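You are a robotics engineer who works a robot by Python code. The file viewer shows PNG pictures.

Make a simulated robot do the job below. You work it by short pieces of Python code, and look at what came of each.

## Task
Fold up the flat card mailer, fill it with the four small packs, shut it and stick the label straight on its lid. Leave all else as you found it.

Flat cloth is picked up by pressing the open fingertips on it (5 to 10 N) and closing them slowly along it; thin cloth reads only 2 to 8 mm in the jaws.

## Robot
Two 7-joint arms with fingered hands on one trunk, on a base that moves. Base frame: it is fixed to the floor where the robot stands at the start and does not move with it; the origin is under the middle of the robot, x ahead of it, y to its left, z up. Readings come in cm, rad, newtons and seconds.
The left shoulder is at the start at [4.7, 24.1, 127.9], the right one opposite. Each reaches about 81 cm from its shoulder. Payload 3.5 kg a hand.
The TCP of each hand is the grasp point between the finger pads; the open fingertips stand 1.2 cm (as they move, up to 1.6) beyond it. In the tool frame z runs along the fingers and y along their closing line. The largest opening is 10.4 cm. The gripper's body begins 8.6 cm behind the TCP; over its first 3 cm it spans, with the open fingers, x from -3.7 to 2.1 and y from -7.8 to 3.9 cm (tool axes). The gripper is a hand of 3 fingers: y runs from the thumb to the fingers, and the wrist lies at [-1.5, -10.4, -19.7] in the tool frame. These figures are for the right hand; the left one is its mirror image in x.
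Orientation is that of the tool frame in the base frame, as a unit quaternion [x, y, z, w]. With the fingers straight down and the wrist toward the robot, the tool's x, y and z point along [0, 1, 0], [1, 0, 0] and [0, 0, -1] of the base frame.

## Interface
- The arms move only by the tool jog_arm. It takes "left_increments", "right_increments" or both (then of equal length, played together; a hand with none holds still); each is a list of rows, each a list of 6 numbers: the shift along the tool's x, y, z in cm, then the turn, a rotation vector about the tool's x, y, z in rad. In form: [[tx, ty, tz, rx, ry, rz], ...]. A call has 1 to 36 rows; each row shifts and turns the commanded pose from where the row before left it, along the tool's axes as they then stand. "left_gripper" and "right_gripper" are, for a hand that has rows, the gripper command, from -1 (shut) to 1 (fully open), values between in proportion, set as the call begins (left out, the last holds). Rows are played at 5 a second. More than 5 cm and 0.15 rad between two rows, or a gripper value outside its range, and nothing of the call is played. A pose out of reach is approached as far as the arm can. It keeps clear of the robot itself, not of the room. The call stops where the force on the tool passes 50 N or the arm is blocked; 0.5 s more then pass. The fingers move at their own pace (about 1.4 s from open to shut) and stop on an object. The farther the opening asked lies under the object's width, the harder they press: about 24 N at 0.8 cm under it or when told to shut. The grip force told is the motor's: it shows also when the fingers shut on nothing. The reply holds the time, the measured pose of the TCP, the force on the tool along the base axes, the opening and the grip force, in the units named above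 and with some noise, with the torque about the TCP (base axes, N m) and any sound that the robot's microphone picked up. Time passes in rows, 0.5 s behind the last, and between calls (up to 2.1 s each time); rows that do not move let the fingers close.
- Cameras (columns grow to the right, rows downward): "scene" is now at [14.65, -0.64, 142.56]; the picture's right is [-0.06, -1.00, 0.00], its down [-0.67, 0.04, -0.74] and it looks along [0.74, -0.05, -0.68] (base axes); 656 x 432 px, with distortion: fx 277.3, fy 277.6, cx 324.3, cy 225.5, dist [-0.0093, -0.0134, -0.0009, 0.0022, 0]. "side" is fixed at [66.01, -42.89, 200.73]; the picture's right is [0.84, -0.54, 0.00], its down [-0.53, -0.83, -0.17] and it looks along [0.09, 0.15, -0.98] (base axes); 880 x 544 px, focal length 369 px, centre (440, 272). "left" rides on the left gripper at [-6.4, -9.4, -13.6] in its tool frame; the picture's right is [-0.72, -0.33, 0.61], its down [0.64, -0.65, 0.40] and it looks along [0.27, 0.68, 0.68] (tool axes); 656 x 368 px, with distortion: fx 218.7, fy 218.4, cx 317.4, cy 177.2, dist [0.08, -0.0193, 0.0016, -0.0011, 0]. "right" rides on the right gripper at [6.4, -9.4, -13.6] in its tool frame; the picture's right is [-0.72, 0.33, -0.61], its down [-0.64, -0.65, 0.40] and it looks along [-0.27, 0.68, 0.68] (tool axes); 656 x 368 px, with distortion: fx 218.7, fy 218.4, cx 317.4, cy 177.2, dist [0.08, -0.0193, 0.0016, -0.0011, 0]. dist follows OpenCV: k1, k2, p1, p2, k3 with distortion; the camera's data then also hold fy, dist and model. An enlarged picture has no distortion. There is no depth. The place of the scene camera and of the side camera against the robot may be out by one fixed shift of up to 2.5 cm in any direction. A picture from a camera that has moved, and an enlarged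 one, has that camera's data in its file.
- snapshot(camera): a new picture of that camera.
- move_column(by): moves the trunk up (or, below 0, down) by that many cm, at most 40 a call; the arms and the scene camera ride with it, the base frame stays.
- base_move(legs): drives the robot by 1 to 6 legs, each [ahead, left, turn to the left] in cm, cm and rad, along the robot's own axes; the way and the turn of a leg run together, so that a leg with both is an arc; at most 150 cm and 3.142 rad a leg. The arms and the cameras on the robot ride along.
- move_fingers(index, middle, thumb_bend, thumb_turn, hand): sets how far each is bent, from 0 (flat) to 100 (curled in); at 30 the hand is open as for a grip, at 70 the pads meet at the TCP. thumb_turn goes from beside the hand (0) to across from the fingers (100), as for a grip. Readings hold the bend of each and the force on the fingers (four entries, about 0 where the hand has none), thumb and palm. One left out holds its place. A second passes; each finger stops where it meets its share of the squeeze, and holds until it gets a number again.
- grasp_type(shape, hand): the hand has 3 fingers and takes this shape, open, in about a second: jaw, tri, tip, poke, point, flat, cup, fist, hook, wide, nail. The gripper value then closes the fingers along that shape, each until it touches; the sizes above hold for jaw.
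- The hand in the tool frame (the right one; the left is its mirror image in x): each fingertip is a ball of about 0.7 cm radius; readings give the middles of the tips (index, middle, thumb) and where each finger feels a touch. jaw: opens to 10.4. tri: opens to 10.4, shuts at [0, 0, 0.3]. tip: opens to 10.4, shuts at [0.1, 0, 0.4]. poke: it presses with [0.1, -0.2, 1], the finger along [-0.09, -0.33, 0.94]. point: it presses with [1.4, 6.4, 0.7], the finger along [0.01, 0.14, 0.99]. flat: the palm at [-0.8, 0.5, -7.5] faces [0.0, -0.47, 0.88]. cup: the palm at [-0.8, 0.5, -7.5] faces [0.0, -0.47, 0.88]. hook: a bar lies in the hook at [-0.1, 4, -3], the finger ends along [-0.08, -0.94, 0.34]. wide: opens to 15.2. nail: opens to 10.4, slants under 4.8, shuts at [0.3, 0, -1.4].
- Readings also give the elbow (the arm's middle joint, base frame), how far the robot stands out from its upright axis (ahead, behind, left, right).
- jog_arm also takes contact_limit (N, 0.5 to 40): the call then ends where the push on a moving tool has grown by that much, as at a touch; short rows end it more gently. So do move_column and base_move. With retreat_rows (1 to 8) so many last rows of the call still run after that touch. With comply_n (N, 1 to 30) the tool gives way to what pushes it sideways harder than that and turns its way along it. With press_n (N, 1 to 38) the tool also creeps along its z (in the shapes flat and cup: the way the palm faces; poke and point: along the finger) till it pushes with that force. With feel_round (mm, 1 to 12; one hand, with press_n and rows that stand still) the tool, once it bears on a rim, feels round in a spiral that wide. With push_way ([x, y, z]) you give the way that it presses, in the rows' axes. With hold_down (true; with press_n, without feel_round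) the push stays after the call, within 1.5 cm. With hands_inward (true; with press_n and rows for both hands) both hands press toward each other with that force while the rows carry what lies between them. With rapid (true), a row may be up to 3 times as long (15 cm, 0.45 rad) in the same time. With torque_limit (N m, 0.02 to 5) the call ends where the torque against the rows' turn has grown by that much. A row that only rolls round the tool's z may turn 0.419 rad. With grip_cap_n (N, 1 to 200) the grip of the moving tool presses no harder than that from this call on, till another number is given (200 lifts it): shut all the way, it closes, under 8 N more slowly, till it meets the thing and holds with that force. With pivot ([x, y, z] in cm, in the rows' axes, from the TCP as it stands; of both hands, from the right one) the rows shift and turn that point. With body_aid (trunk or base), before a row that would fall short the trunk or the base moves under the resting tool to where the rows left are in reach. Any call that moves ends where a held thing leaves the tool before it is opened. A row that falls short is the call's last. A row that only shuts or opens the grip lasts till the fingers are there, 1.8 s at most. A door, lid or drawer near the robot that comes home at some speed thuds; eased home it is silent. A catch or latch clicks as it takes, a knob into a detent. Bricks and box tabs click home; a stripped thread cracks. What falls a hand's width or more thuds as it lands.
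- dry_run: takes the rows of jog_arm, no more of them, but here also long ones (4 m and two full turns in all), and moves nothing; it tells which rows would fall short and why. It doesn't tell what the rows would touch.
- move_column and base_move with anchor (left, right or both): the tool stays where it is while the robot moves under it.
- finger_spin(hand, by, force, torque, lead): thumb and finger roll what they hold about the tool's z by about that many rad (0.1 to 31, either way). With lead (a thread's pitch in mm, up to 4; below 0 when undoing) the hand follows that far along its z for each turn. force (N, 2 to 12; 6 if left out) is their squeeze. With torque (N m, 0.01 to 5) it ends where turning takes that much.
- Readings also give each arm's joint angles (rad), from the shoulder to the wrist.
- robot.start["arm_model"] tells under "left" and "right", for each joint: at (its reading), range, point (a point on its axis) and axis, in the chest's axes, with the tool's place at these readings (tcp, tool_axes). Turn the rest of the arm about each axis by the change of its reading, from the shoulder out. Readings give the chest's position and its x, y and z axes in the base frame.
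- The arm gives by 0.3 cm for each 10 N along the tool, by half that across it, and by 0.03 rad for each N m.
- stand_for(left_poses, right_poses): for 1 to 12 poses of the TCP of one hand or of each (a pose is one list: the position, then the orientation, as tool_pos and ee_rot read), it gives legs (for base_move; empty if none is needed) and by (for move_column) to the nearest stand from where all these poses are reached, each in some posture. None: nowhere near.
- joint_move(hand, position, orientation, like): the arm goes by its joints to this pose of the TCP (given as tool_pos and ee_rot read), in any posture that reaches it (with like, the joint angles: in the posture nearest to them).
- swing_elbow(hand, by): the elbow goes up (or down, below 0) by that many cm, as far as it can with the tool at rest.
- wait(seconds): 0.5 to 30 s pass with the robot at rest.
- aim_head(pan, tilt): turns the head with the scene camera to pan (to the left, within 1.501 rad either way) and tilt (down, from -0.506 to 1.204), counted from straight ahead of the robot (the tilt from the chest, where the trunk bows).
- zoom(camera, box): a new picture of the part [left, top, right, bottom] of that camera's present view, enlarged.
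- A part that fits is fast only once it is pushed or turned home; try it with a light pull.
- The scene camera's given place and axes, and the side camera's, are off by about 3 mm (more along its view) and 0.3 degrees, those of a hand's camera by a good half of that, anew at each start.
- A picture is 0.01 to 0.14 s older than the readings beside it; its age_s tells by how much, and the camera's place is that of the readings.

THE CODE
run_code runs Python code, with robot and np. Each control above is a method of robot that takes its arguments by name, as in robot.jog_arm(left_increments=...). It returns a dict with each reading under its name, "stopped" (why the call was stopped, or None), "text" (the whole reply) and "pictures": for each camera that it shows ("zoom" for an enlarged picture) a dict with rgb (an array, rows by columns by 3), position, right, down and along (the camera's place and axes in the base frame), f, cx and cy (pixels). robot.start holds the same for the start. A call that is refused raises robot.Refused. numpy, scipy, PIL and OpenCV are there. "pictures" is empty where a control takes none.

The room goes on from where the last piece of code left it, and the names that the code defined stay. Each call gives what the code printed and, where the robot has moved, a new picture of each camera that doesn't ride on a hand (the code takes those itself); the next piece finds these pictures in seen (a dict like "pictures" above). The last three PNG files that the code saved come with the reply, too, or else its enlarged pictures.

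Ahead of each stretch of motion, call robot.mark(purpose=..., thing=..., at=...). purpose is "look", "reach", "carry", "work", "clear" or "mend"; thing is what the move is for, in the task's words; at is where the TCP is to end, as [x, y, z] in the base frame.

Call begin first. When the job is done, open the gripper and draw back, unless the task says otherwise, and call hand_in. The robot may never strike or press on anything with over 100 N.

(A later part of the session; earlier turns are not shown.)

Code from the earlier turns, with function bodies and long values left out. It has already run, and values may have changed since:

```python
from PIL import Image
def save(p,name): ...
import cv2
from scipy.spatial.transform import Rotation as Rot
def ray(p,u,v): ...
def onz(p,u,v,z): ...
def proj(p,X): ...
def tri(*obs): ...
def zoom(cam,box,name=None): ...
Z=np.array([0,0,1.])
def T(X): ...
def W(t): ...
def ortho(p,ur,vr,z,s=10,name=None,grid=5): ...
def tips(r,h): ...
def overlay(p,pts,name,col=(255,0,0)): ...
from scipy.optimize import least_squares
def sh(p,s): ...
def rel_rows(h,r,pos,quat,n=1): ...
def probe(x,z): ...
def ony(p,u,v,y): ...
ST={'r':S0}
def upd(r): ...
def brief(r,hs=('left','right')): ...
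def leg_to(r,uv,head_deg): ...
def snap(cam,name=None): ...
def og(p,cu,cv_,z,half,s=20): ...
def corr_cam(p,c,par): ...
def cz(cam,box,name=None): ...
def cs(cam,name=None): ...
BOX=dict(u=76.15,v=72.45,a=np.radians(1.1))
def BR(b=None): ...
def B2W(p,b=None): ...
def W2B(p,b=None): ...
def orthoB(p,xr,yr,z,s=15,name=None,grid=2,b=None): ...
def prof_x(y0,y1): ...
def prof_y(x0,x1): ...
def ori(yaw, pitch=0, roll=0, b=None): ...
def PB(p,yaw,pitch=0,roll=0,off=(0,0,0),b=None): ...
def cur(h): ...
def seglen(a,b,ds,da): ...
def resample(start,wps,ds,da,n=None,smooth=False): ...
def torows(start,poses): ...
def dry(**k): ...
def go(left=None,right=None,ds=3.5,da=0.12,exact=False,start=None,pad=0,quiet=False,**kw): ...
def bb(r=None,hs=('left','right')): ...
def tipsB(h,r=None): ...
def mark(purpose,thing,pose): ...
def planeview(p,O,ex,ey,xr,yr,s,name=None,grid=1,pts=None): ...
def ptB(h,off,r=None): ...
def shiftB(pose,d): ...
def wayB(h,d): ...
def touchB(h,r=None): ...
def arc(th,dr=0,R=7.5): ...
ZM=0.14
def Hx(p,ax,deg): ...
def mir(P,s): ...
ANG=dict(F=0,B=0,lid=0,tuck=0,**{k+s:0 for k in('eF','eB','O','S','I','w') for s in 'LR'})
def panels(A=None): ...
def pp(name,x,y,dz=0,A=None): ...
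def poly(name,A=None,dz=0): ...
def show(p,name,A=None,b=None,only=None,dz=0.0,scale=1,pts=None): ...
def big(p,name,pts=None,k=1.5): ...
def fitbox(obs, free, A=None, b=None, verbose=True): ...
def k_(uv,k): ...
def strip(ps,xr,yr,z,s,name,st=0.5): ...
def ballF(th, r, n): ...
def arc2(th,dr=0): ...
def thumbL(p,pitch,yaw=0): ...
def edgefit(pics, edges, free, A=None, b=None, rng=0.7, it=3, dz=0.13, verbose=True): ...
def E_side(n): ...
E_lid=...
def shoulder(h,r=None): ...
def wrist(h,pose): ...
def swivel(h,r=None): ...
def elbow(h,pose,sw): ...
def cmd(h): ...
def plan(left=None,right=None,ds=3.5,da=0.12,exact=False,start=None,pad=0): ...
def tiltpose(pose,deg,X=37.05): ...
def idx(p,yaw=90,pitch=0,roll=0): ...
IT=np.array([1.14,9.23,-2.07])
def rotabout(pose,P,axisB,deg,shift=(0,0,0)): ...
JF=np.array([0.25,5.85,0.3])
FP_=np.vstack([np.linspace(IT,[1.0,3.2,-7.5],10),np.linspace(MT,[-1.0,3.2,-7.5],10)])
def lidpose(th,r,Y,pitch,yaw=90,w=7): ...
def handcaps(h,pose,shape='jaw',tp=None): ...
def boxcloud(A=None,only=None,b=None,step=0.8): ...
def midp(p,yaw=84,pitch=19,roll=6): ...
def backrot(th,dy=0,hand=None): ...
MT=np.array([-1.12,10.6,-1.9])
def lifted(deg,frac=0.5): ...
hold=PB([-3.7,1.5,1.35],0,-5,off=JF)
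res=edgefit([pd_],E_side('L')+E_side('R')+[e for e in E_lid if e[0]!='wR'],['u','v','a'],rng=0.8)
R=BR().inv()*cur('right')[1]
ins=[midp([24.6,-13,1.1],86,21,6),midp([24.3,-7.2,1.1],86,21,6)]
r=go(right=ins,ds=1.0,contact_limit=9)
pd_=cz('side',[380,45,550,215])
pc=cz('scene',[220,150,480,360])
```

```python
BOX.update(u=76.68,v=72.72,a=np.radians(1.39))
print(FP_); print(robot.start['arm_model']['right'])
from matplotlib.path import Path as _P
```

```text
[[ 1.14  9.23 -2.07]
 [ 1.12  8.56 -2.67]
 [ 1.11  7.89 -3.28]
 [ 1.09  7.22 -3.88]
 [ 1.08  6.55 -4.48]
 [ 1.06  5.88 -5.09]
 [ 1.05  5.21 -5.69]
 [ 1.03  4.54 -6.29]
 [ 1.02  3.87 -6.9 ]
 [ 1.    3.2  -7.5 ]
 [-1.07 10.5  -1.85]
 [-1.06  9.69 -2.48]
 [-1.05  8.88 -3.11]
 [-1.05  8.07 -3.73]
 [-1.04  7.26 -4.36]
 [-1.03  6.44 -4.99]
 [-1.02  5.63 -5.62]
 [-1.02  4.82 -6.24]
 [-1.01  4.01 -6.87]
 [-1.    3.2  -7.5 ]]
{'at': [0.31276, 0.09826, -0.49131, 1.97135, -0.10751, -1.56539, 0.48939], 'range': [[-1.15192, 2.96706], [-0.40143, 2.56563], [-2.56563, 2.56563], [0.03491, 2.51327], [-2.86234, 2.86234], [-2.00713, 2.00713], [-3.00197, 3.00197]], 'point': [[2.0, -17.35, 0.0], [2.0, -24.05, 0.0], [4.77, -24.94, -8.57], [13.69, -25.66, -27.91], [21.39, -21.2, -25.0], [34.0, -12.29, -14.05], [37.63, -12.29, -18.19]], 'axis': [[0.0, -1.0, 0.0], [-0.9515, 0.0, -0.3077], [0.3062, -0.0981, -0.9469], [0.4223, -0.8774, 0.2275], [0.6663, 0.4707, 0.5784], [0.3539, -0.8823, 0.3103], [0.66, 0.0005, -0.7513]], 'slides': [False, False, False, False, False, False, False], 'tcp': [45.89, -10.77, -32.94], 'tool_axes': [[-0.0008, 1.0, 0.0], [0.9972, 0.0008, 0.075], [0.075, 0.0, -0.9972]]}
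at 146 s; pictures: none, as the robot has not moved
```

```python
AM={h:robot.start['arm_model'][h] for h in('left','right')}
def fk(h,q,chest=None):
    m=AM[h]; r=ST['r']; cp,CA=chest or (np.array(r['chest position']),np.array(r['chest axes']).T)
    R=np.eye(3); t=np.zeros(3); pts=[]
    for i in range(7):
        p=np.array(m['point'][i]); pts.append(R@p+t); Ri=Rot.from_rotvec(np.array(m['axis'][i])*(q[i]-m['at'][i])).as_matrix()
        t=R@(p-Ri@p)+t; R=R@Ri
    return cp+CA@(R@np.array(m['tcp'])+t),Rot.from_matrix(CA@R@np.array(m['tool_axes']).T),[cp+CA@p for p in pts]
def sw_of(h,S,E,Wp):
    n=(Wp-S)/np.linalg.norm(Wp-S); d=-Z+n*n[2]; d/=np.linalg.norm(d); o=np.cross(n,d)*(1 if h=='left' else -1); e=E-S; return np.degrees(np.arctan2(e@o,e@d))
def ik(h,pose,sw,q0=None,chest=None,wsw=0.05):
    q0=np.array(ST['r'][h+'_joint angles'] if q0 is None else q0,float); lo,hi=np.array(AM[h]['range']).T
    def f(q):
        p,R,P=fk(h,q,chest); return np.r_[p-pose[0],20*(pose[1].inv()*R).as_rotvec(),wsw*(sw_of(h,P[1],P[3],P[5])-sw)]
    s=least_squares(f,np.clip(q0,lo+0.021,hi-0.021),bounds=(lo+0.02,hi-0.02)); p,R,P=fk(h,s.x,chest)
    return s.x,np.linalg.norm(s.fun[:6]),P
def ikpath(h,poses,sw,q0=None,chest=None,every=1):
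    q=q0
    for i,p in enumerate(poses):
        q,e,P=ik(h,p,sw,q,chest)
        if i%every==0 or i==len(poses)-1: print(i,'q',q.round(2),'err',round(e,2),'sw',round(sw_of(h,P[1],P[3],P[5])),'elbT',T(P[3]).round(0),'wrT',T(P[5]).round(0))
    return q
def seg_d(P,a,b):
    d=b-a; t=np.clip((P-a)@d/(d@d),0,1); return np.linalg.norm(P-a-t[:,None]*d,axis=1)
def pdist(PBx,name,A):
    M,pl=panels(A)[name]; L=(np.c_[PBx,np.ones(len(PBx))]@np.linalg.inv(M).T)[:,:3]; L[:,2]-=ZM; pl=np.array(pl,float)
    c=pl.astype(np.float32); d2=np.array([max(0,-cv2.pointPolygonTest(c,(float(x),float(y)),True)) for x,y in L[:,:2]])
    return np.hypot(d2,L[:,2])-0.15, L[:,2]
def chain(pts,rs,n=4):
    o=[]
    for (a,ra),(b,rb) in zip(zip(pts[:-1],rs[:-1]),zip(pts[1:],rs[1:])):
        for t in np.linspace(0,1,n,endpoint=False): o.append([*(np.array(a)*(1-t)+np.array(b)*t),ra*(1-t)+rb*t])
    o.append([*pts[-1],rs[-1]]); return np.array(o)
BODY=np.vstack([chain([(0,0.9,-9.0),(-0.5,-4,-12.8),(-1,-6.3,-14.5),(-1.5,-10.4,-19.7)],[2.3,2.7,3.6,4.8]),chain([(3,-8,-15),(6.4,-9.8,-14.2)],[1.3,2.2],2)])
FLAT=dict(index=chain([(1.14,9.5,-2.18),(1.1,6.9,-5.0),(1,3.2,-7.7)],[0.72,1.0,1.15]),middle=chain([(-1.12,10.65,-1.98),(-1.1,7.6,-4.9),(-1,3.2,-7.7)],[0.72,1.0,1.15]),
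   thumb=chain([(6.3,3.3,-4.9),(6.3,1.6,-5.6),(5,-0.3,-7),(1.6,-1.7,-8.6)],[0.75,0.9,1.25,1.5]),body=BODY)
def clear(h,pose,model,A,only=None,b=None,lim=1.2):
    m=np.array([-1 if h=='left' else 1,1,1]); out=[]
    for part,S in model.items():
        P=W2B(pose[0]+pose[1].apply(S[:,:3]*m),b) if b else W2B(pose[0]+pose[1].apply(S[:,:3]*m))
        for n in (only or panels(A)):
            d,s=pdist(P,n,A); d=d-S[:,3]; k=d.argmin()
            if d[k]<lim: out.append(f"{part}{k}/{n}:{d[k]:.2f}{'i' if s[k]>0 else 'o'}")
        z=(P[:,2]-S[:,3]).min()
        if z<0.5: out.append(f'{part}/table:{z:.2f}')
    return ' '.join(out)
r=ST['r']; print(fk('right',r['right_joint angles'])[0]-cur('right')[0], fk('left',r['left_joint angles'])[0]-cur('left')[0])
print(clear('right',cur('right'),FLAT,dict(ANG,B=13.5,lid=0,F=72)))
def lidp(th,r0,Y,yaw,pitch,roll):
    t=np.radians(th); er=np.array([np.cos(t),0,np.sin(t)]); ni=np.array([-np.sin(t),0,np.cos(t)]); H=np.array([7.65,0,0.15]); R=BR().inv()*ori(yaw,pitch,roll)
    S=np.vstack([FLAT['index'],FLAT['middle']]); Q=R.apply(S[:,:3]-IT)+[0,Y,0]; s=Q@ni+S[:,3]+0.15-np.maximum(0,-Q[:,1]-10.95)*np.tan(np.radians(30)); k=s.argmax()
    p=H+(r0-Q[k]@er)*er-s[k]*ni+[0,Y,0]; return idx(p,yaw,pitch,roll)
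ths=np.array([22,32,42,52,62,72,82,92,102,112,122,133.])
SW=[lidp(t,np.interp(t,[13,60,133],[16.9,15.8,15.0]),-8.4,np.interp(t,[13,45,133],[86,88,104]),np.interp(t,[13,50,133],[21,21,6]),np.interp(t,[13,60],[6,3])) for t in ths]
for t,p in zip(ths,SW): print(t,W2B(p[0]+p[1].apply(IT)).round(1),clear('right',p,FLAT,dict(ANG,B=t,lid=0,F=72)))
ikpath('right',SW,83,every=2); dry(right=SW,exact=True)
```

```text
[ 0.02 -0.08  0.12] [-0.08  0.05  0.04]
index3/lid:-0.15o index4/wR:-0.21o middle4/lid:0.00o middle4/wR:0.00o thumb4/eBR:0.99o
22.0 [23.3 -8.4  3.8] index4/lid:-0.14o index4/wR:-0.16o middle4/lid:0.46o middle4/wR:0.46o thumb0/wR:0.80o
32.0 [21.9 -8.4  6.3] index4/lid:-0.14o index4/wR:-0.15o middle4/lid:0.79o middle4/wR:0.79o thumb0/wR:0.10o
42.0 [20.3 -8.4  8.7] index4/lid:-0.12o index4/wR:-0.13o middle4/lid:1.10o middle4/wR:1.10o thumb0/wR:-0.52o
52.0 [18.2 -8.4 10.6] index4/lid:-0.08o index4/wR:-0.08o thumb0/wR:-0.81i
62.0 [15.8 -8.4 12. ] index4/lid:-0.06o index4/wR:-0.06o thumb2/wR:-0.92o
72.0 [13.3 -8.4 13.1] index4/lid:-0.01o index4/wR:-0.01o thumb3/wR:-0.90o
82.0 [10.6 -8.4 13.7] index3/lid:-0.00o index4/wR:0.05o thumb3/wR:-0.91o
92.0 [ 8.  -8.4 15.5] index0/lid:0.00o index3/wR:0.33o thumb2/wR:-0.81o
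102.0 [ 5.3 -8.4 15.2] index0/lid:0.00o index3/wR:0.68o thumb0/wR:-0.76o
112.0 [ 2.8 -8.4 14.4] index0/lid:0.00o index3/wR:1.03o thumb0/wR:-0.08o
122.0 [ 0.4 -8.4 13.3] index0/lid:0.01o thumb0/wR:0.71o
133.0 [-1.9 -8.4 11.6] index0/lid:0.01o
0 q [ 1.22  0.74 -1.27  1.03  2.11 -0.47 -0.9 ] err 0.0 sw 83 elbT [ 92.  16. 101.] wrT [104.  40.  93.]
2 q [ 1.28  0.84 -1.28  1.31  1.76 -0.45 -0.48] err 0.0 sw 83 elbT [ 93.  14. 103.] wrT [101.  40.  98.]
4 q [ 1.36  0.89 -1.31  1.51  1.52 -0.53 -0.18] err 0.0 sw 83 elbT [ 94.  13. 105.] wrT [ 97.  41. 102.]
6 q [ 1.44  0.88 -1.35  1.65  1.42 -0.64 -0.  ] err 0.0 sw 83 elbT [ 94.  14. 107.] wrT [ 94.  42. 105.]
8 q [ 1.52  0.85 -1.38  1.75  1.37 -0.75  0.12] err 0.0 sw 83 elbT [ 94.  15. 108.] wrT [ 90.  43. 108.]
10 q [ 1.52  0.78 -1.41  1.8   1.31 -0.81  0.19] err 0.0 sw 83 elbT [ 94.  17. 108.] wrT [ 86.  44. 108.]
11 q [ 1.51  0.74 -1.43  1.81  1.29 -0.84  0.21] err 0.0 sw 83 elbT [ 93.  18. 107.] wrT [ 84.  45. 107.]
12 rows: every row is in reach
right fingertips at the last pose, as now bent (base frame): [[98.0, 13.6, 91.5], [100.5, 14.1, 91.3], [91.2, 9.2, 93.9]]
at 148 s; pictures: scene, side
```

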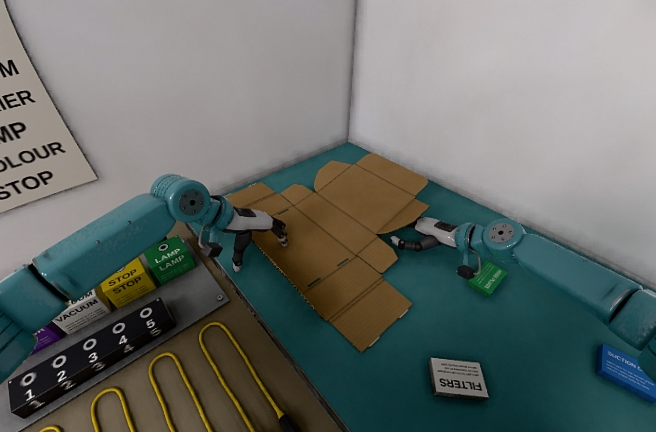

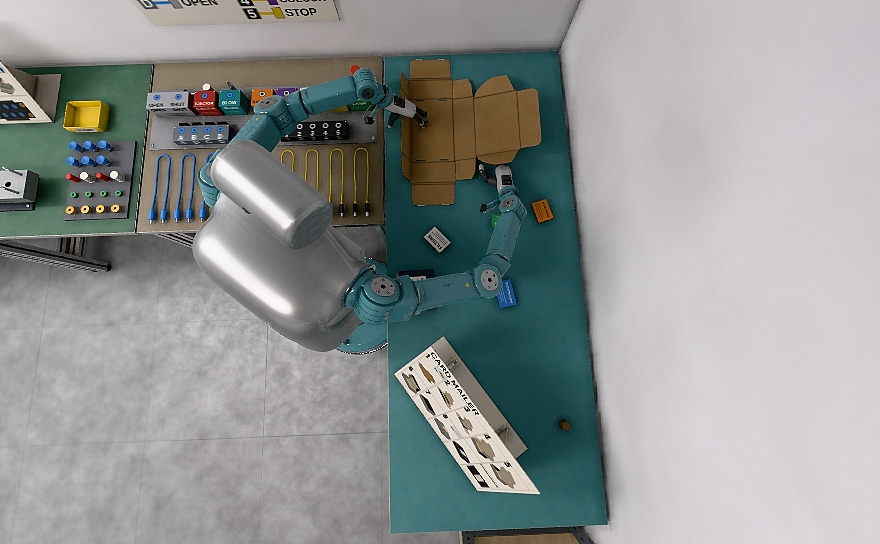

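```python
def lidp(th,r0,Y,yaw,pitch,roll):
    t=np.radians(th); er=np.array([np.cos(t),0,np.sin(t)]); ni=np.array([-np.sin(t),0,np.cos(t)]); H=np.array([7.65,0,0.15]); R=BR().inv()*ori(yaw,pitch,roll)
    S=np.vstack([FLAT['index'],FLAT['middle']]); Q=R.apply(S[:,:3]-IT)+[0,Y,0]; s=Q@ni+S[:,3]+0.15-np.maximum(0,-Q[:,1]-10.95)*np.tan(np.radians(30)); k=s.argmax()
    w=np.exp((s-s[k])/0.25); w/=w.sum()
    p=H+(r0-w@(Q@er))*er-s[k]*ni+[0,Y,0]; return idx(p,yaw,pitch,roll)
SW=[lidp(t,np.interp(t,[13,60,133],[16.9,15.8,14.6]),np.interp(t,[13,50],[-8.5,-8.3]),np.interp(t,[13,30,60,90,133],[86,93,113,124,118]),np.interp(t,[13,50,133],[21,21,8]),np.interp(t,[13,60,133],[6,-2,-6])) for t in ths]
for t,p in zip(ths,SW): print(t,W2B(p[0]+p[1].apply(IT)).round(1),W2B(p[0]+p[1].apply([6.3,3.3,-4.9])).round(1),clear('right',p,FLAT,dict(ANG,B=t,lid=0,F=72),lim=2))
ikpath('right',SW,83,every=2)
print(BR().inv().apply(ori(90,0,10).apply([1,0,0])))
```

```text
22.0 [23.  -8.5  3.8] [ 18.1 -15.1   4.7] index4/lid:-0.13o index4/wR:-0.15o middle4/lid:0.40o middle4/wR:0.40o thumb0/wR:1.06o body0/wR:1.52o
32.0 [21.7 -8.4  6.4] [ 17.2 -15.4   7.1] index4/lid:-0.14o index4/wR:-0.15o middle4/lid:0.70o middle4/wR:0.72o thumb0/wR:0.72o body0/wR:1.92o
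42.0 [19.8 -8.3  8.7] [ 16.1 -15.8   9.3] index4/lid:-0.12o index4/wR:-0.12o middle4/lid:1.00o middle5/wR:1.03o thumb0/wR:0.69o
52.0 [17.7 -8.3 10.8] [ 14.8 -16.1  11.3] index4/lid:-0.05o index4/wR:-0.05o middle4/lid:1.25o middle5/wR:1.35o thumb0/wR:0.79o
62.0 [15.4 -8.3 12.6] [ 13.2 -16.3  13.1] index0/lid:-0.00o index4/wR:0.05o middle0/lid:1.30o middle5/wR:1.69o thumb0/wR:0.96o
72.0 [13.2 -8.3 14. ] [ 11.5 -16.4  14.7] index0/lid:-0.00o index3/wR:0.50o middle0/lid:1.34o thumb0/wR:1.31o
82.0 [10.7 -8.3 14.8] [  9.5 -16.5  15.7] index0/lid:-0.00o index3/wR:0.89o middle0/lid:1.31o thumb0/wR:1.77o
92.0 [ 8.1 -8.3 15.1] [  7.2 -16.6  16.1] index0/lid:0.00o index3/wR:1.23o middle0/lid:1.27o
102.0 [ 5.5 -8.3 14.8] [  4.4 -16.5  15.9] index0/lid:0.00o index2/wR:1.35o middle0/lid:1.33o
112.0 [ 3.  -8.3 14.1] [  1.6 -16.5  15.3] index0/lid:0.00o index2/wR:1.44o middle0/lid:1.35o
122.0 [ 0.7 -8.3 13. ] [ -0.9 -16.4  14.3] index0/lid:0.01o index2/wR:1.52o middle0/lid:1.32o
133.0 [-1.5 -8.3 11.3] [ -3.4 -16.3  12.7] index0/lid:0.01o index2/wR:1.59o middle0/lid:1.22o
0 q [ 1.24  0.72 -1.27  0.97  2.19 -0.52 -1.02] err 0.0 sw 83 elbT [ 92.  17. 101.] wrT [104.  40.  93.]
2 q [ 1.35  0.75 -1.31  1.03  2.2  -0.67 -1.08] err 0.0 sw 83 elbT [ 93.  17. 104.] wrT [105.  41.  98.]
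4 q [ 1.47  0.72 -1.35  1.04  2.21 -0.84 -1.15] err 0.0 sw 83 elbT [ 93.  18. 106.] wrT [105.  44. 103.]
6 q [ 1.54  0.71 -1.38  1.14  2.14 -0.91 -1.07] err 0.0 sw 83 elbT [ 93.  19. 108.] wrT [102.  45. 107.]
8 q [ 1.55  0.74 -1.39  1.37  1.94 -0.84 -0.82] err 0.0 sw 83 elbT [ 93.  18. 108.] wrT [ 96.  46. 108.]
10 q [ 1.52  0.75 -1.41  1.61  1.62 -0.78 -0.44] err 0.0 sw 83 elbT [ 93.  18. 108.] wrT [ 90.  46. 107.]
11 q [ 1.5   0.73 -1.42  1.69  1.44 -0.78 -0.25] err 0.0 sw 83 elbT [ 93.  18. 107.] wrT [ 87.  46. 106.]
[-0.98  0.    0.17]
at 148 s; pictures: none, as the robot has not moved
```

```python
mark('work','mailer: fold the back wall up',SW[-2])
r=go(right=SW[:-1],ds=1.7,da=0.1)
print(tipsB('right'),touchB('right'))
pd_=cz('side',[380,45,550,215]); pc=cz('scene',[170,100,450,340]); pl=cs('left'); pr=cs('right')
A=dict(ANG,B=120,lid=4,F=72)
show(pd_,'a.png',A); show(pc,'b.png',A); show(pr,'c.png',A,scale=1.5)
```

```text
t 152.7 stopped: None
  >> right joints allow a turn about the tool's z of: [3.316, -1.745]
  L B [-8.58  1.35  1.42] F [ 7.06  2.44 30.  ] w 9.54 g 0.1 ff [0.0, 29.7, 0.0, 0.0, 0.0, 0.1] elbT [ 31.18  65.18 100.12]
  R B [  6.13 -14.97   9.61] F [ 1.33 -0.83  1.  ] w 7.17 g 0.9 ff [1.2, 0.1, 0.1, 0.1, 0.1, 0.0] elbT [ 93.19  18.04 106.72]
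[[  0.72  -7.69  13.29]
 [  2.05  -5.69  13.33]
 [ -0.99 -16.12  14.25]] [array([ 0.13, -7.59, 13.14]), None, None]
at 153 s; pictures: scene, side, a.png, b.png, c.png
```

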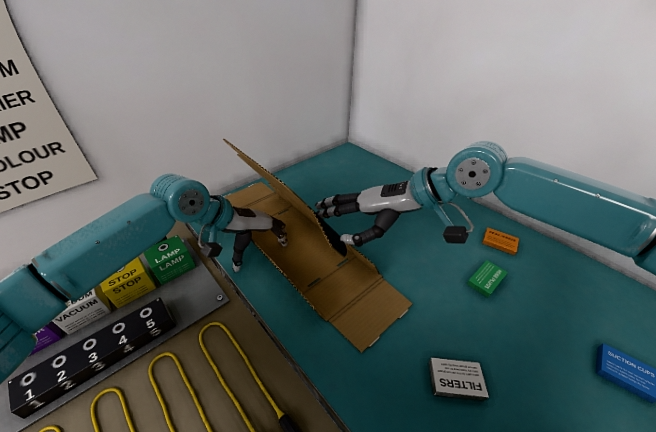

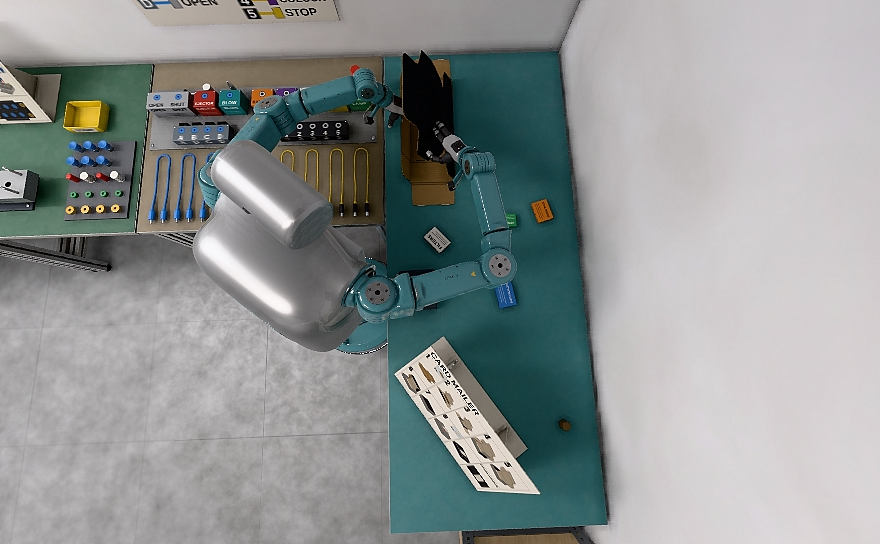

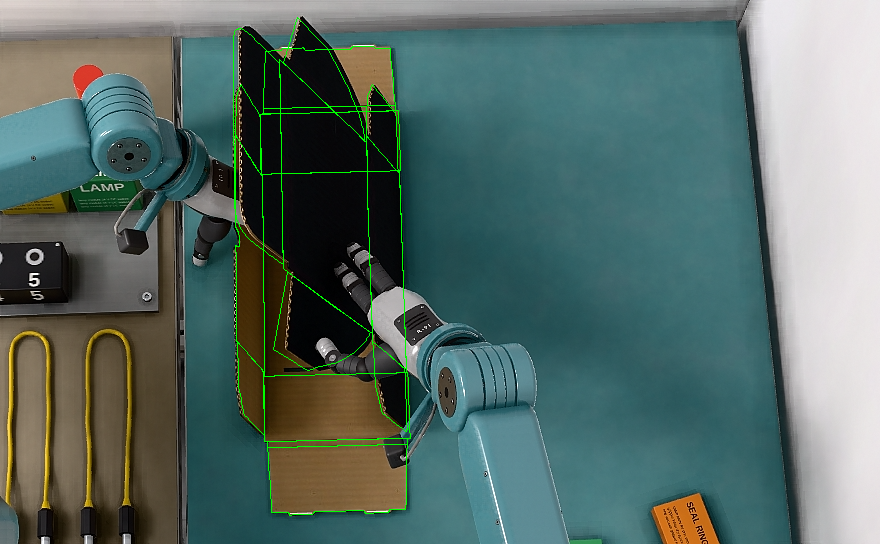

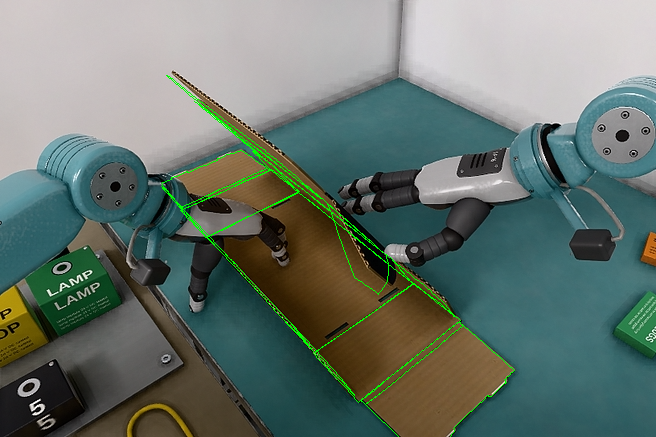

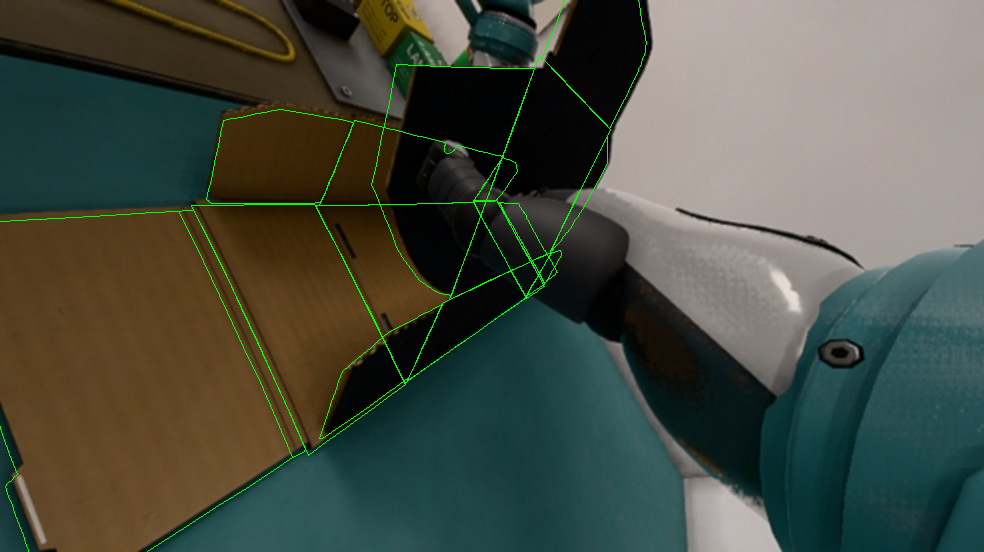

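```python
print(E_lid); print(E_side('R'))
def jawmodel(ft):
    ft=np.array(ft,float); m={}
    for n,t,k in(('index',ft[0],(1,3.2,-7.7)),('middle',ft[1],(-1,3.2,-7.7))):
        k=np.array(k); d=t-k; L=np.linalg.norm(d); Lf=8.6 if n=='index' else 9.7; nrm=np.array([0,d[2],-d[1]])/L
        m[n]=chain([t,k+0.52*d+nrm*np.sqrt(max((Lf/2)**2-(L/2)**2,0.2)),k],[0.72,1.0,1.15])
    k=np.array([0.6,-2.2,-9.0]); t=ft[2]; d=t-k; L=np.linalg.norm(d); nrm=np.array([0,-d[2],d[1]])/L
    m['thumb']=chain([t,k+0.55*d+nrm*np.sqrt(max(5.2**2-(L/2)**2,0.3)),k],[0.75,1.15,1.5]); m['body']=BODY; return m
def nowmodel(h):
    ft=np.array(ST['r'][h+'_fingertips'])*[-1 if h=='left' else 1,1,1]; return jawmodel(ft)
LM=nowmodel('left')
for B in(120,126,130,134,138): print(B,clear('left',cur('left'),LM,dict(ANG,B=B,lid=4,F=72),only=['B','lid','tuck','wL','wR'],lim=6))
pl=cs('left'); show(pl,'a.png',dict(ANG,B=120,lid=4,F=70,wR=22),scale=1.5); show(pr,'c.png',dict(ANG,B=120,lid=3,F=74,wR=22),scale=1.5)
```

```text
[('tuck', (37.05, -8), (37.05, 8)), ('tuck', (30.5, 10.5), (35, 10.5)), ('tuck', (30.5, -10.5), (35, -10.5)), ('wL', (21.8, 17.6), (27.15, 17.6)), ('wR', (21.8, -17.6), (27.15, -17.6)), ('eBL', (8.3, 19.05), (13.4, 19.05)), ('eBR', (8.3, -19.05), (13.4, -19.05))]
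[('IR', (-7.45, -20.3), (-7.1, -27.6)), ('IR', (7.45, -20.3), (7.1, -27.6)), ('IR', (-2.4, -27.6), (2.4, -27.6))]
120 index8/lid:5.03i index/table:0.38 middle4/B:4.65i middle4/lid:4.13i middle/table:0.34 thumb/table:0.48 body0/lid:5.07i
126 index4/B:5.48i index8/lid:3.46i index/table:0.38 middle4/B:3.94i middle4/lid:3.07i middle/table:0.34 thumb/table:0.48 body0/lid:3.24i body11/tuck:3.23i
130 index4/B:5.03i index8/lid:2.38i index/table:0.38 middle4/B:3.50i middle4/lid:2.34i middle/table:0.34 thumb8/lid:5.03i thumb8/tuck:5.39i thumb/table:0.48 body0/lid:1.99i body10/tuck:1.24i
134 index4/B:4.61i index8/lid:1.29i index8/tuck:5.90i index/table:0.38 middle4/B:3.11i middle8/lid:1.27i middle8/tuck:5.87i middle/table:0.34 thumb8/lid:3.61i thumb8/tuck:3.92i thumb/table:0.48 body0/lid:0.72i body10/tuck:-0.75i
138 index4/B:4.24i index8/lid:0.19i index8/tuck:5.48i index/table:0.38 middle4/B:2.78i middle8/lid:0.17i middle8/tuck:5.45i middle/table:0.34 thumb8/lid:2.16i thumb8/tuck:2.47i thumb/table:0.48 body2/lid:-0.74i body10/tuck:-2.51i
at 155 s; pictures: a.png, c.png
```

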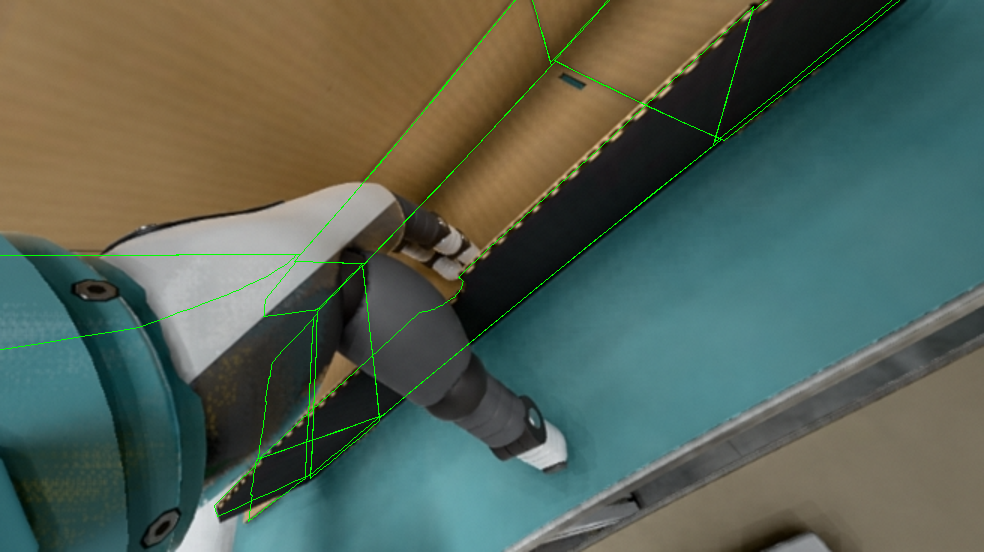

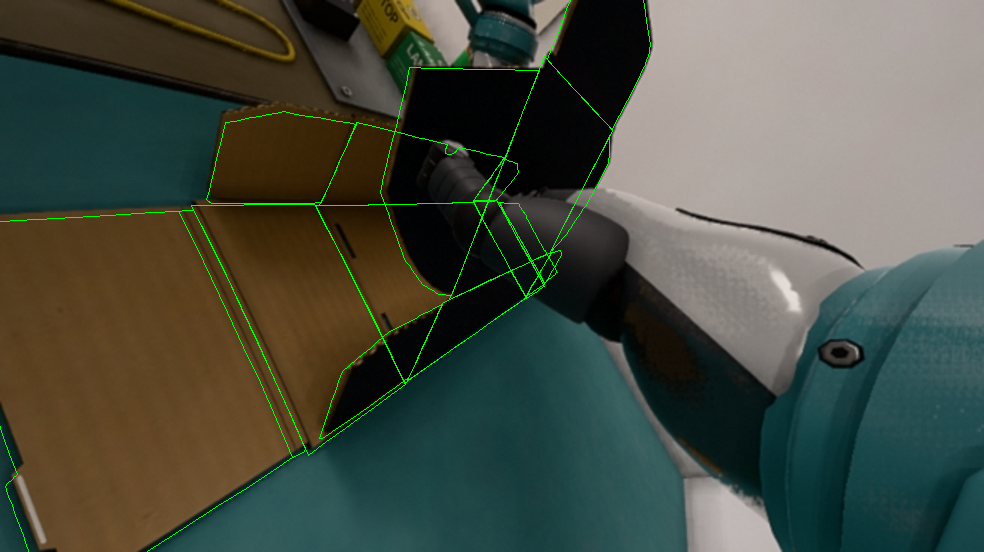

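```python
ANG.update(F=69,wR=22)
def touchpose(panel,A,xy,Rb,S,side=-1,soft=0.25,gap=0.0):
    # place the hand (orientation Rb, world) so that spheres S (tool frame) touch the panel at flat coordinates xy; side -1: outer (under) face
    M=panels(A)[panel][0]; n=M[:3,2]*(-side)   # direction in which the finger pushes
    c=(M@np.array([xy[0],xy[1],ZM+side*(0.15+gap),1]))[:3]
    Q=(BR().inv()*Rb).apply(S[:,:3]); s=Q@n+S[:,3]; k=s.argmax(); w=np.exp((s-s[k])/soft); w/=w.sum(); q=w@Q; q=q-(q@n)*n+s[k]*n
    return (B2W(c-q),Rb)
TIPS=np.vstack([FLAT['index'][:2],FLAT['middle'][:2]])
def lp(t): return lidp(t,np.interp(t,[13,60,133],[16.9,15.8,14.6]),-8.3,np.interp(t,[13,30,60,90,133],[86,93,113,124,118]),np.interp(t,[13,50,133],[21,21,8]),np.interp(t,[13,60,133],[6,-2,-6]))
over=[lp(130),lp(137)]
ret=[lidp(t,r0,Y,118,pi,ro) for t,r0,Y,pi,ro in[(125,14.5,-8.3,8,-6),(110,14.3,-8.4,8,-5),(95,14,-8.6,8,-4),(80,13.5,-8.9,8,-2),(68,12.8,-9.3,8,0)]]
A0=dict(ANG,B=69,lid=0)
es=[0,20,40,60,80,100,120,138,152]
EB=[touchpose('eBR',dict(A0,eBR=e),(7.65+3.3,-11.75-5.6),ori(np.interp(e,[0,60,152],[116,104,82]),np.interp(e,[0,152],[6,-4]),0),TIPS) for e in es]
via=[idx([12.9,-13.5,8.0],117,7,0),shiftB(EB[0],[0.7,0,0.3])]
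for p in ret+via: print(W2B(p[0]+p[1].apply(IT)).round(1),clear('right',p,FLAT,A0))
for e,p in zip(es,EB): print(e,W2B(p[0]+p[1].apply(IT)).round(1),W2B(p[0]+p[1].apply(MT)).round(1),clear('right',p,FLAT,dict(A0,eBR=e)))
q=ikpath('right',over+ret+via+EB,83,every=3)
ef=[0,20,40,60,80,100,120,138,152]
A1=dict(A0,eBR=78)
EF=[touchpose('eFR',dict(A1,eFR=e),(-7.65-3.3,-11.75-5.6),ori(np.interp(e,[0,60,152],[88,100,122]),np.interp(e,[0,152],[-6,-6]),0),TIPS) for e in ef]
for e,p in zip(ef,EF): print(e,W2B(p[0]+p[1].apply(IT)).round(1),W2B(p[0]+p[1].apply(MT)).round(1),clear('right',p,FLAT,dict(A1,eFR=e)))
q=ikpath('right',EF,83,q0=q,every=2)
```

```text
[ 0.2 -8.3 12.3] 
[ 3.7 -8.4 13.6] body2/wR:0.70i
[ 7.4 -8.6 13.8] index8/wR:1.04i middle8/wR:-0.11i thumb12/wR:0.62o body0/wR:-2.11i
[10.9 -8.9 12.6] index4/lid:0.14i index6/wR:-1.10o middle2/lid:-1.00i middle5/wR:-0.62o thumb2/wR:0.08i body0/wR:0.85o
[13.  -9.3 10.7] index0/lid:0.20o index3/wR:0.34o thumb0/wR:0.57o
[ 12.9 -13.5   8. ] 
[ 10.3 -17.3   2.7] index0/eBR:0.55o
0 [  9.6 -17.3   2.4] [ 11.1 -15.    2.4] index0/eBR:0.00o
20 [  7.9 -17.4   3.2] [  9.4 -15.3   3.2] index0/eBR:0.00o middle0/eBR:0.83o
40 [  5.6 -17.4   4. ] [  7.4 -15.4   3.9] index0/eBR:-0.00o middle0/eBR:0.16o
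60 [  3.1 -17.1   4.7] [  5.  -15.2   4.6] index0/eBR:0.58o middle0/eBR:0.00o
80 [  1.8 -15.3   5.2] [  3.9 -13.6   5. ] index0/eBR:1.19o middle0/eBR:0.00o
100 [  1.4 -13.2   5.3] [  3.5 -11.7   5.1] middle0/eBR:0.00o
120 [  1.6 -11.1   5.2] [ 3.9 -9.8  5. ] middle0/eBR:0.00o
138 [ 2.3 -9.4  4.9] [ 4.7 -8.2  4.7] middle0/eBR:0.00o
152 [ 3.2 -8.3  4.6] [ 5.6 -7.2  4.3] middle0/eBR:0.00o
0 q [ 1.51  0.73 -1.42  1.67  1.49 -0.78 -0.3 ] err 0.0 sw 83 elbT [ 93.  18. 107.] wrT [ 88.  46. 107.]
3 q [ 1.56  0.75 -1.4   1.54  1.68 -0.84 -0.49] err 0.0 sw 83 elbT [ 93.  18. 108.] wrT [ 92.  46. 109.]
6 q [ 1.53  0.68 -1.38  1.03  2.03 -1.   -1.  ] err 0.0 sw 83 elbT [ 93.  20. 107.] wrT [103.  46. 105.]
9 q [ 1.21  0.93 -1.24  1.47  1.79 -0.84 -0.83] err 0.0 sw 83 elbT [ 93.  11. 103.] wrT [99. 38. 98.]
12 q [ 1.25  0.99 -1.3   1.94  1.23 -0.83  0.04] err 0.0 sw 83 elbT [ 94.  10. 104.] wrT [ 88.  37. 102.]
15 q [ 1.43  0.76 -1.46  1.91  0.97 -1.01  0.6 ] err 0.0 sw 83 elbT [ 93.  17. 105.] wrT [ 82.  43. 104.]
17 q [ 1.46  0.65 -1.48  1.8   0.94 -1.08  0.74] err 0.0 sw 83 elbT [ 92.  20. 105.] wrT [ 81.  46. 104.]
0 [-12.  -18.1   2.5] [ -9.7 -16.9   2.2] middle3/eFR:-0.66o
20 [-10.1 -18.4   3.3] [ -7.9 -17.    3. ] middle3/eFR:-0.25o
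40 [ -8.3 -18.    4.2] [ -6.2 -16.4   3.9] middle0/eFR:0.00o
60 [ -6.8 -17.    4.8] [ -4.8 -15.3   4.5] middle0/eFR:0.00o
80 [ -5.7 -15.5   5.3] [ -3.8 -13.6   5. ] middle0/eFR:0.00o
100 [ -5.2 -13.7   5.4] [ -3.5 -11.7   5.1] middle0/eFR:0.00o
120 [ -5.3 -11.9   5.3] [-3.8 -9.7  5. ] index0/eFR:1.00o middle0/eFR:-0.00o
138 [ -5.8 -10.2   5. ] [-4.4 -8.   4.7] index0/eFR:0.47o middle0/eFR:0.00o
152 [-6.2 -8.6  4.5] [-5.  -6.2  4.2] index0/eFR:0.02o middle0/eFR:-0.00o
0 q [ 1.43  0.59 -1.66  2.3   0.68 -1.32  1.17] err 0.0 sw 83 elbT [ 91.  21. 104.] wrT [ 68.  37. 102.]
2 q [ 1.42  0.76 -1.53  2.24  0.87 -1.17  0.8 ] err 0.0 sw 83 elbT [ 93.  17. 105.] wrT [ 74.  37. 104.]
4 q [ 1.45  0.77 -1.47  2.05  1.11 -1.07  0.41] err 0.0 sw 83 elbT [ 93.  17. 106.] wrT [ 79.  41. 105.]
6 q [ 1.49  0.67 -1.46  1.79  1.32 -1.01  0.05] err 0.0 sw 83 elbT [ 92.  20. 106.] wrT [ 82.  46. 105.]
8 q [ 1.51  0.53 -1.48  1.54  1.47 -1.   -0.24] err 0.0 sw 83 elbT [ 91.  24. 106.] wrT [ 83.  51. 104.]
at 155 s; pictures: none, as the robot has not moved
```

```python
mark('work','mailer: overfold the back wall',over[-1])
r=go(right=over,ds=1.0,da=0.1,pad=1)
pd_=cz('side',[380,45,550,215]); show(pd_,'a.png',dict(ANG,B=135,lid=3))
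print(touchB('right'))
mark('reach','mailer: right back ear',via[-1])
r=go(right=ret+via,ds=2.4,da=0.1)
pd_=cz('side',[380,45,550,215]); pc=cz('scene',[200,100,480,340]); pr=cs('right')
show(pd_,'b.png',A0); show(pc,'c.png',A0)
```

```text
t 156.3 stopped: None
  >> right joints allow a turn about the tool's z of: [3.142, -2.618]
  L B [-8.6   1.38  1.42] F [ 5.15  1.74 29.6 ] w 9.54 g 0.0 ff [0.0, 29.7, 0.0, 0.0, 0.0, 0.0] elbT [ 31.18  65.18 100.12]
  R B [  3.18 -15.42   7.33] F [1.42 0.75 0.  ] w 7.17 g 0.5 ff [1.0, 0.0, 0.1, 0.0, 0.0, 0.0] elbT [ 93.19  18.84 106.3 ]
[array([-2.62, -8.08, 10.4 ]), None, None]
t 159.4 stopped: None
  >> right joints allow a turn about the tool's z of: [0.349, -1.396]
  L B [-8.62  1.28  1.45] F [ 3.65  0.36 31.1 ] w 9.4 g 0.0 ff [0.0, 31.3, 0.0, 0.0, 0.0, 0.0] elbT [ 31.3   64.85 100.41]
  R B [ 15.85 -24.77   0.61] F [8.41 1.39 9.  ] w 7.97 g 6.6 ff [13.1, 0.1, 0.1, 0.0, 0.1, 0.0] elbT [ 93.29  10.77 103.61]
at 159 s; pictures: scene, side, a.png, b.png, c.png
```

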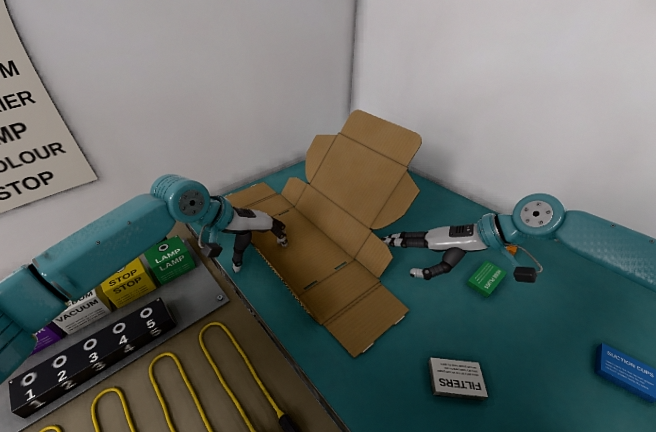

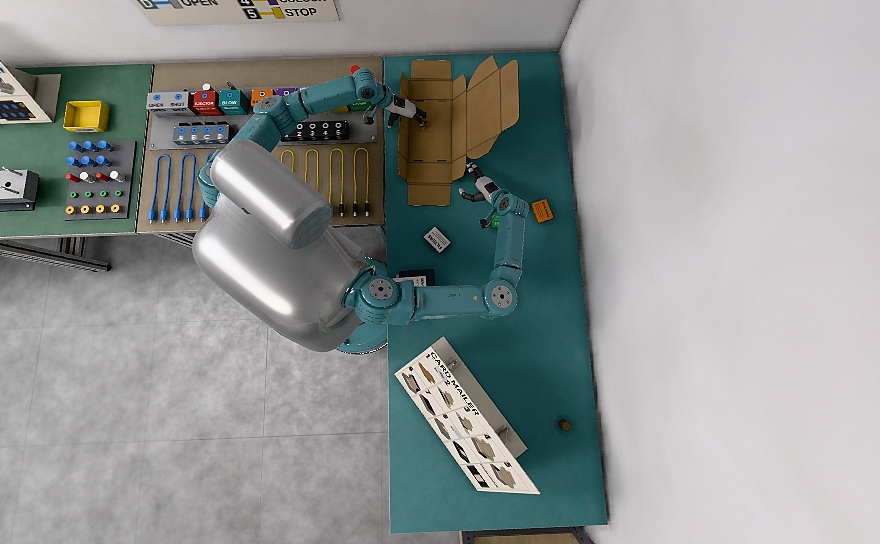

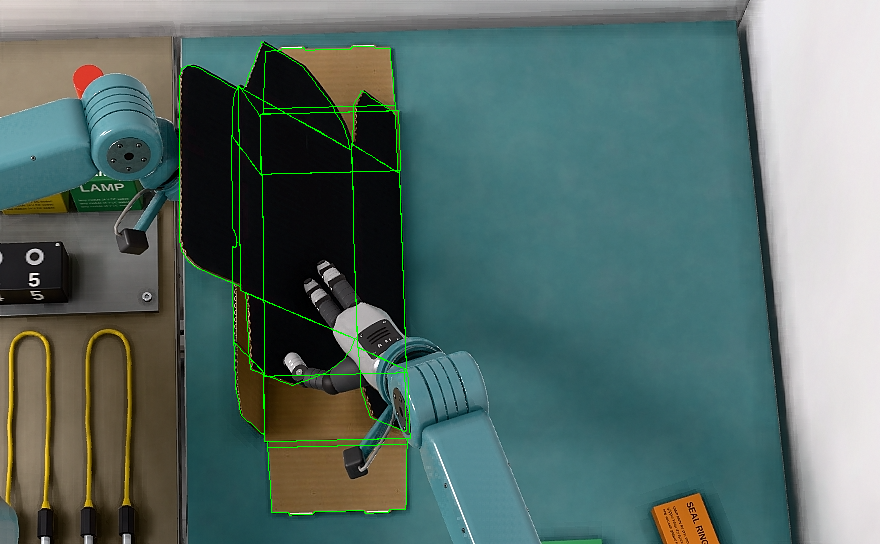

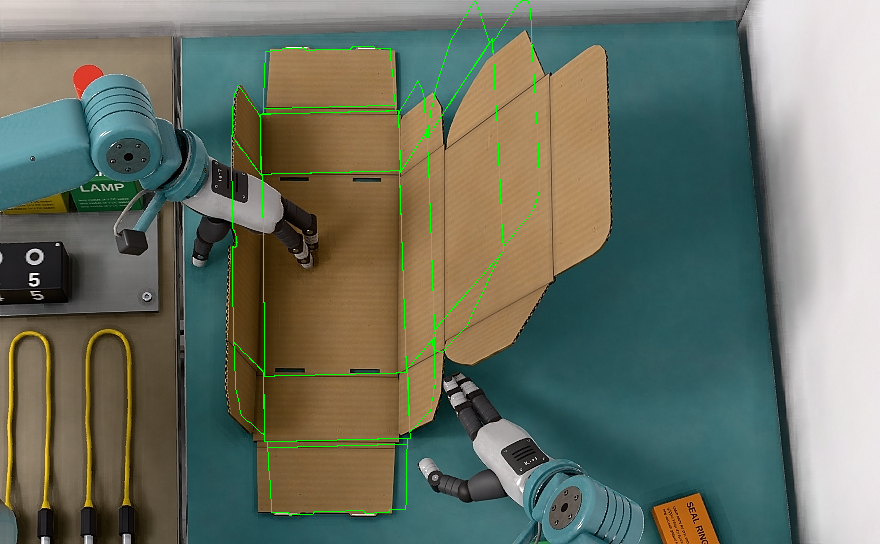

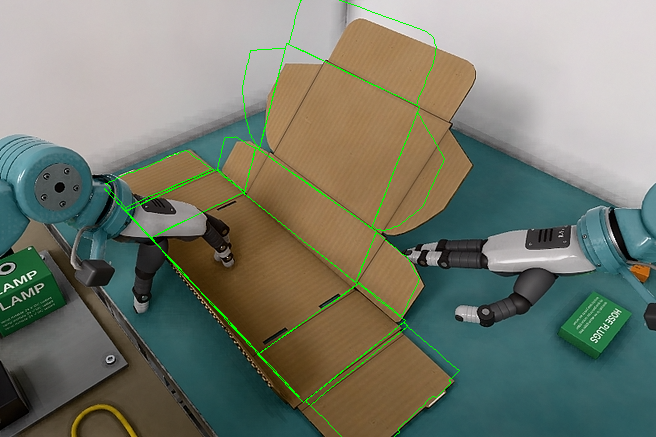

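```python
r=ST['r']; print(tipsB('right'),touchB('right'),W2B(cmd('right')[0]),r['right_bend'])
A,b=edgefit([pd_],E_side('L')+E_side('R'),['u','v','a'],b=dict(BOX,a=np.radians(-1.3),u=76.1),rng=1.2)
A,b=edgefit([pd_,pc],[e for e in E_lid if e[0] in('tuck','wL','eBL')],['B','lid'],A=dict(ANG,B=52,lid=0),b=b,rng=1.5)
show(pr,'a.png',A,b,scale=1.5); z=cz('side',[440,140,490,190]); show(z,'b.png',A,b); z=cz('scene',[350,205,430,285]); show(z,'c.png',A,b)
```

```text
[[ 11.73 -16.07   5.34]
 [ 12.78 -14.93   3.97]
 [  9.03 -25.06   5.8 ]] [array([ 11.06, -15.49,   5.54]), None, None] [ 14.94 -24.97  -0.46] [0.0, 0.0, 91.0, 17.0]
{'u': 76.17, 'v': 72.72, 'a': -0.71} n 54 med 0.027
{'B': 49.56, 'lid': 1.77} n 58 med 0.038
at 163 s; pictures: scene, side, a.png, b.png, c.png
```

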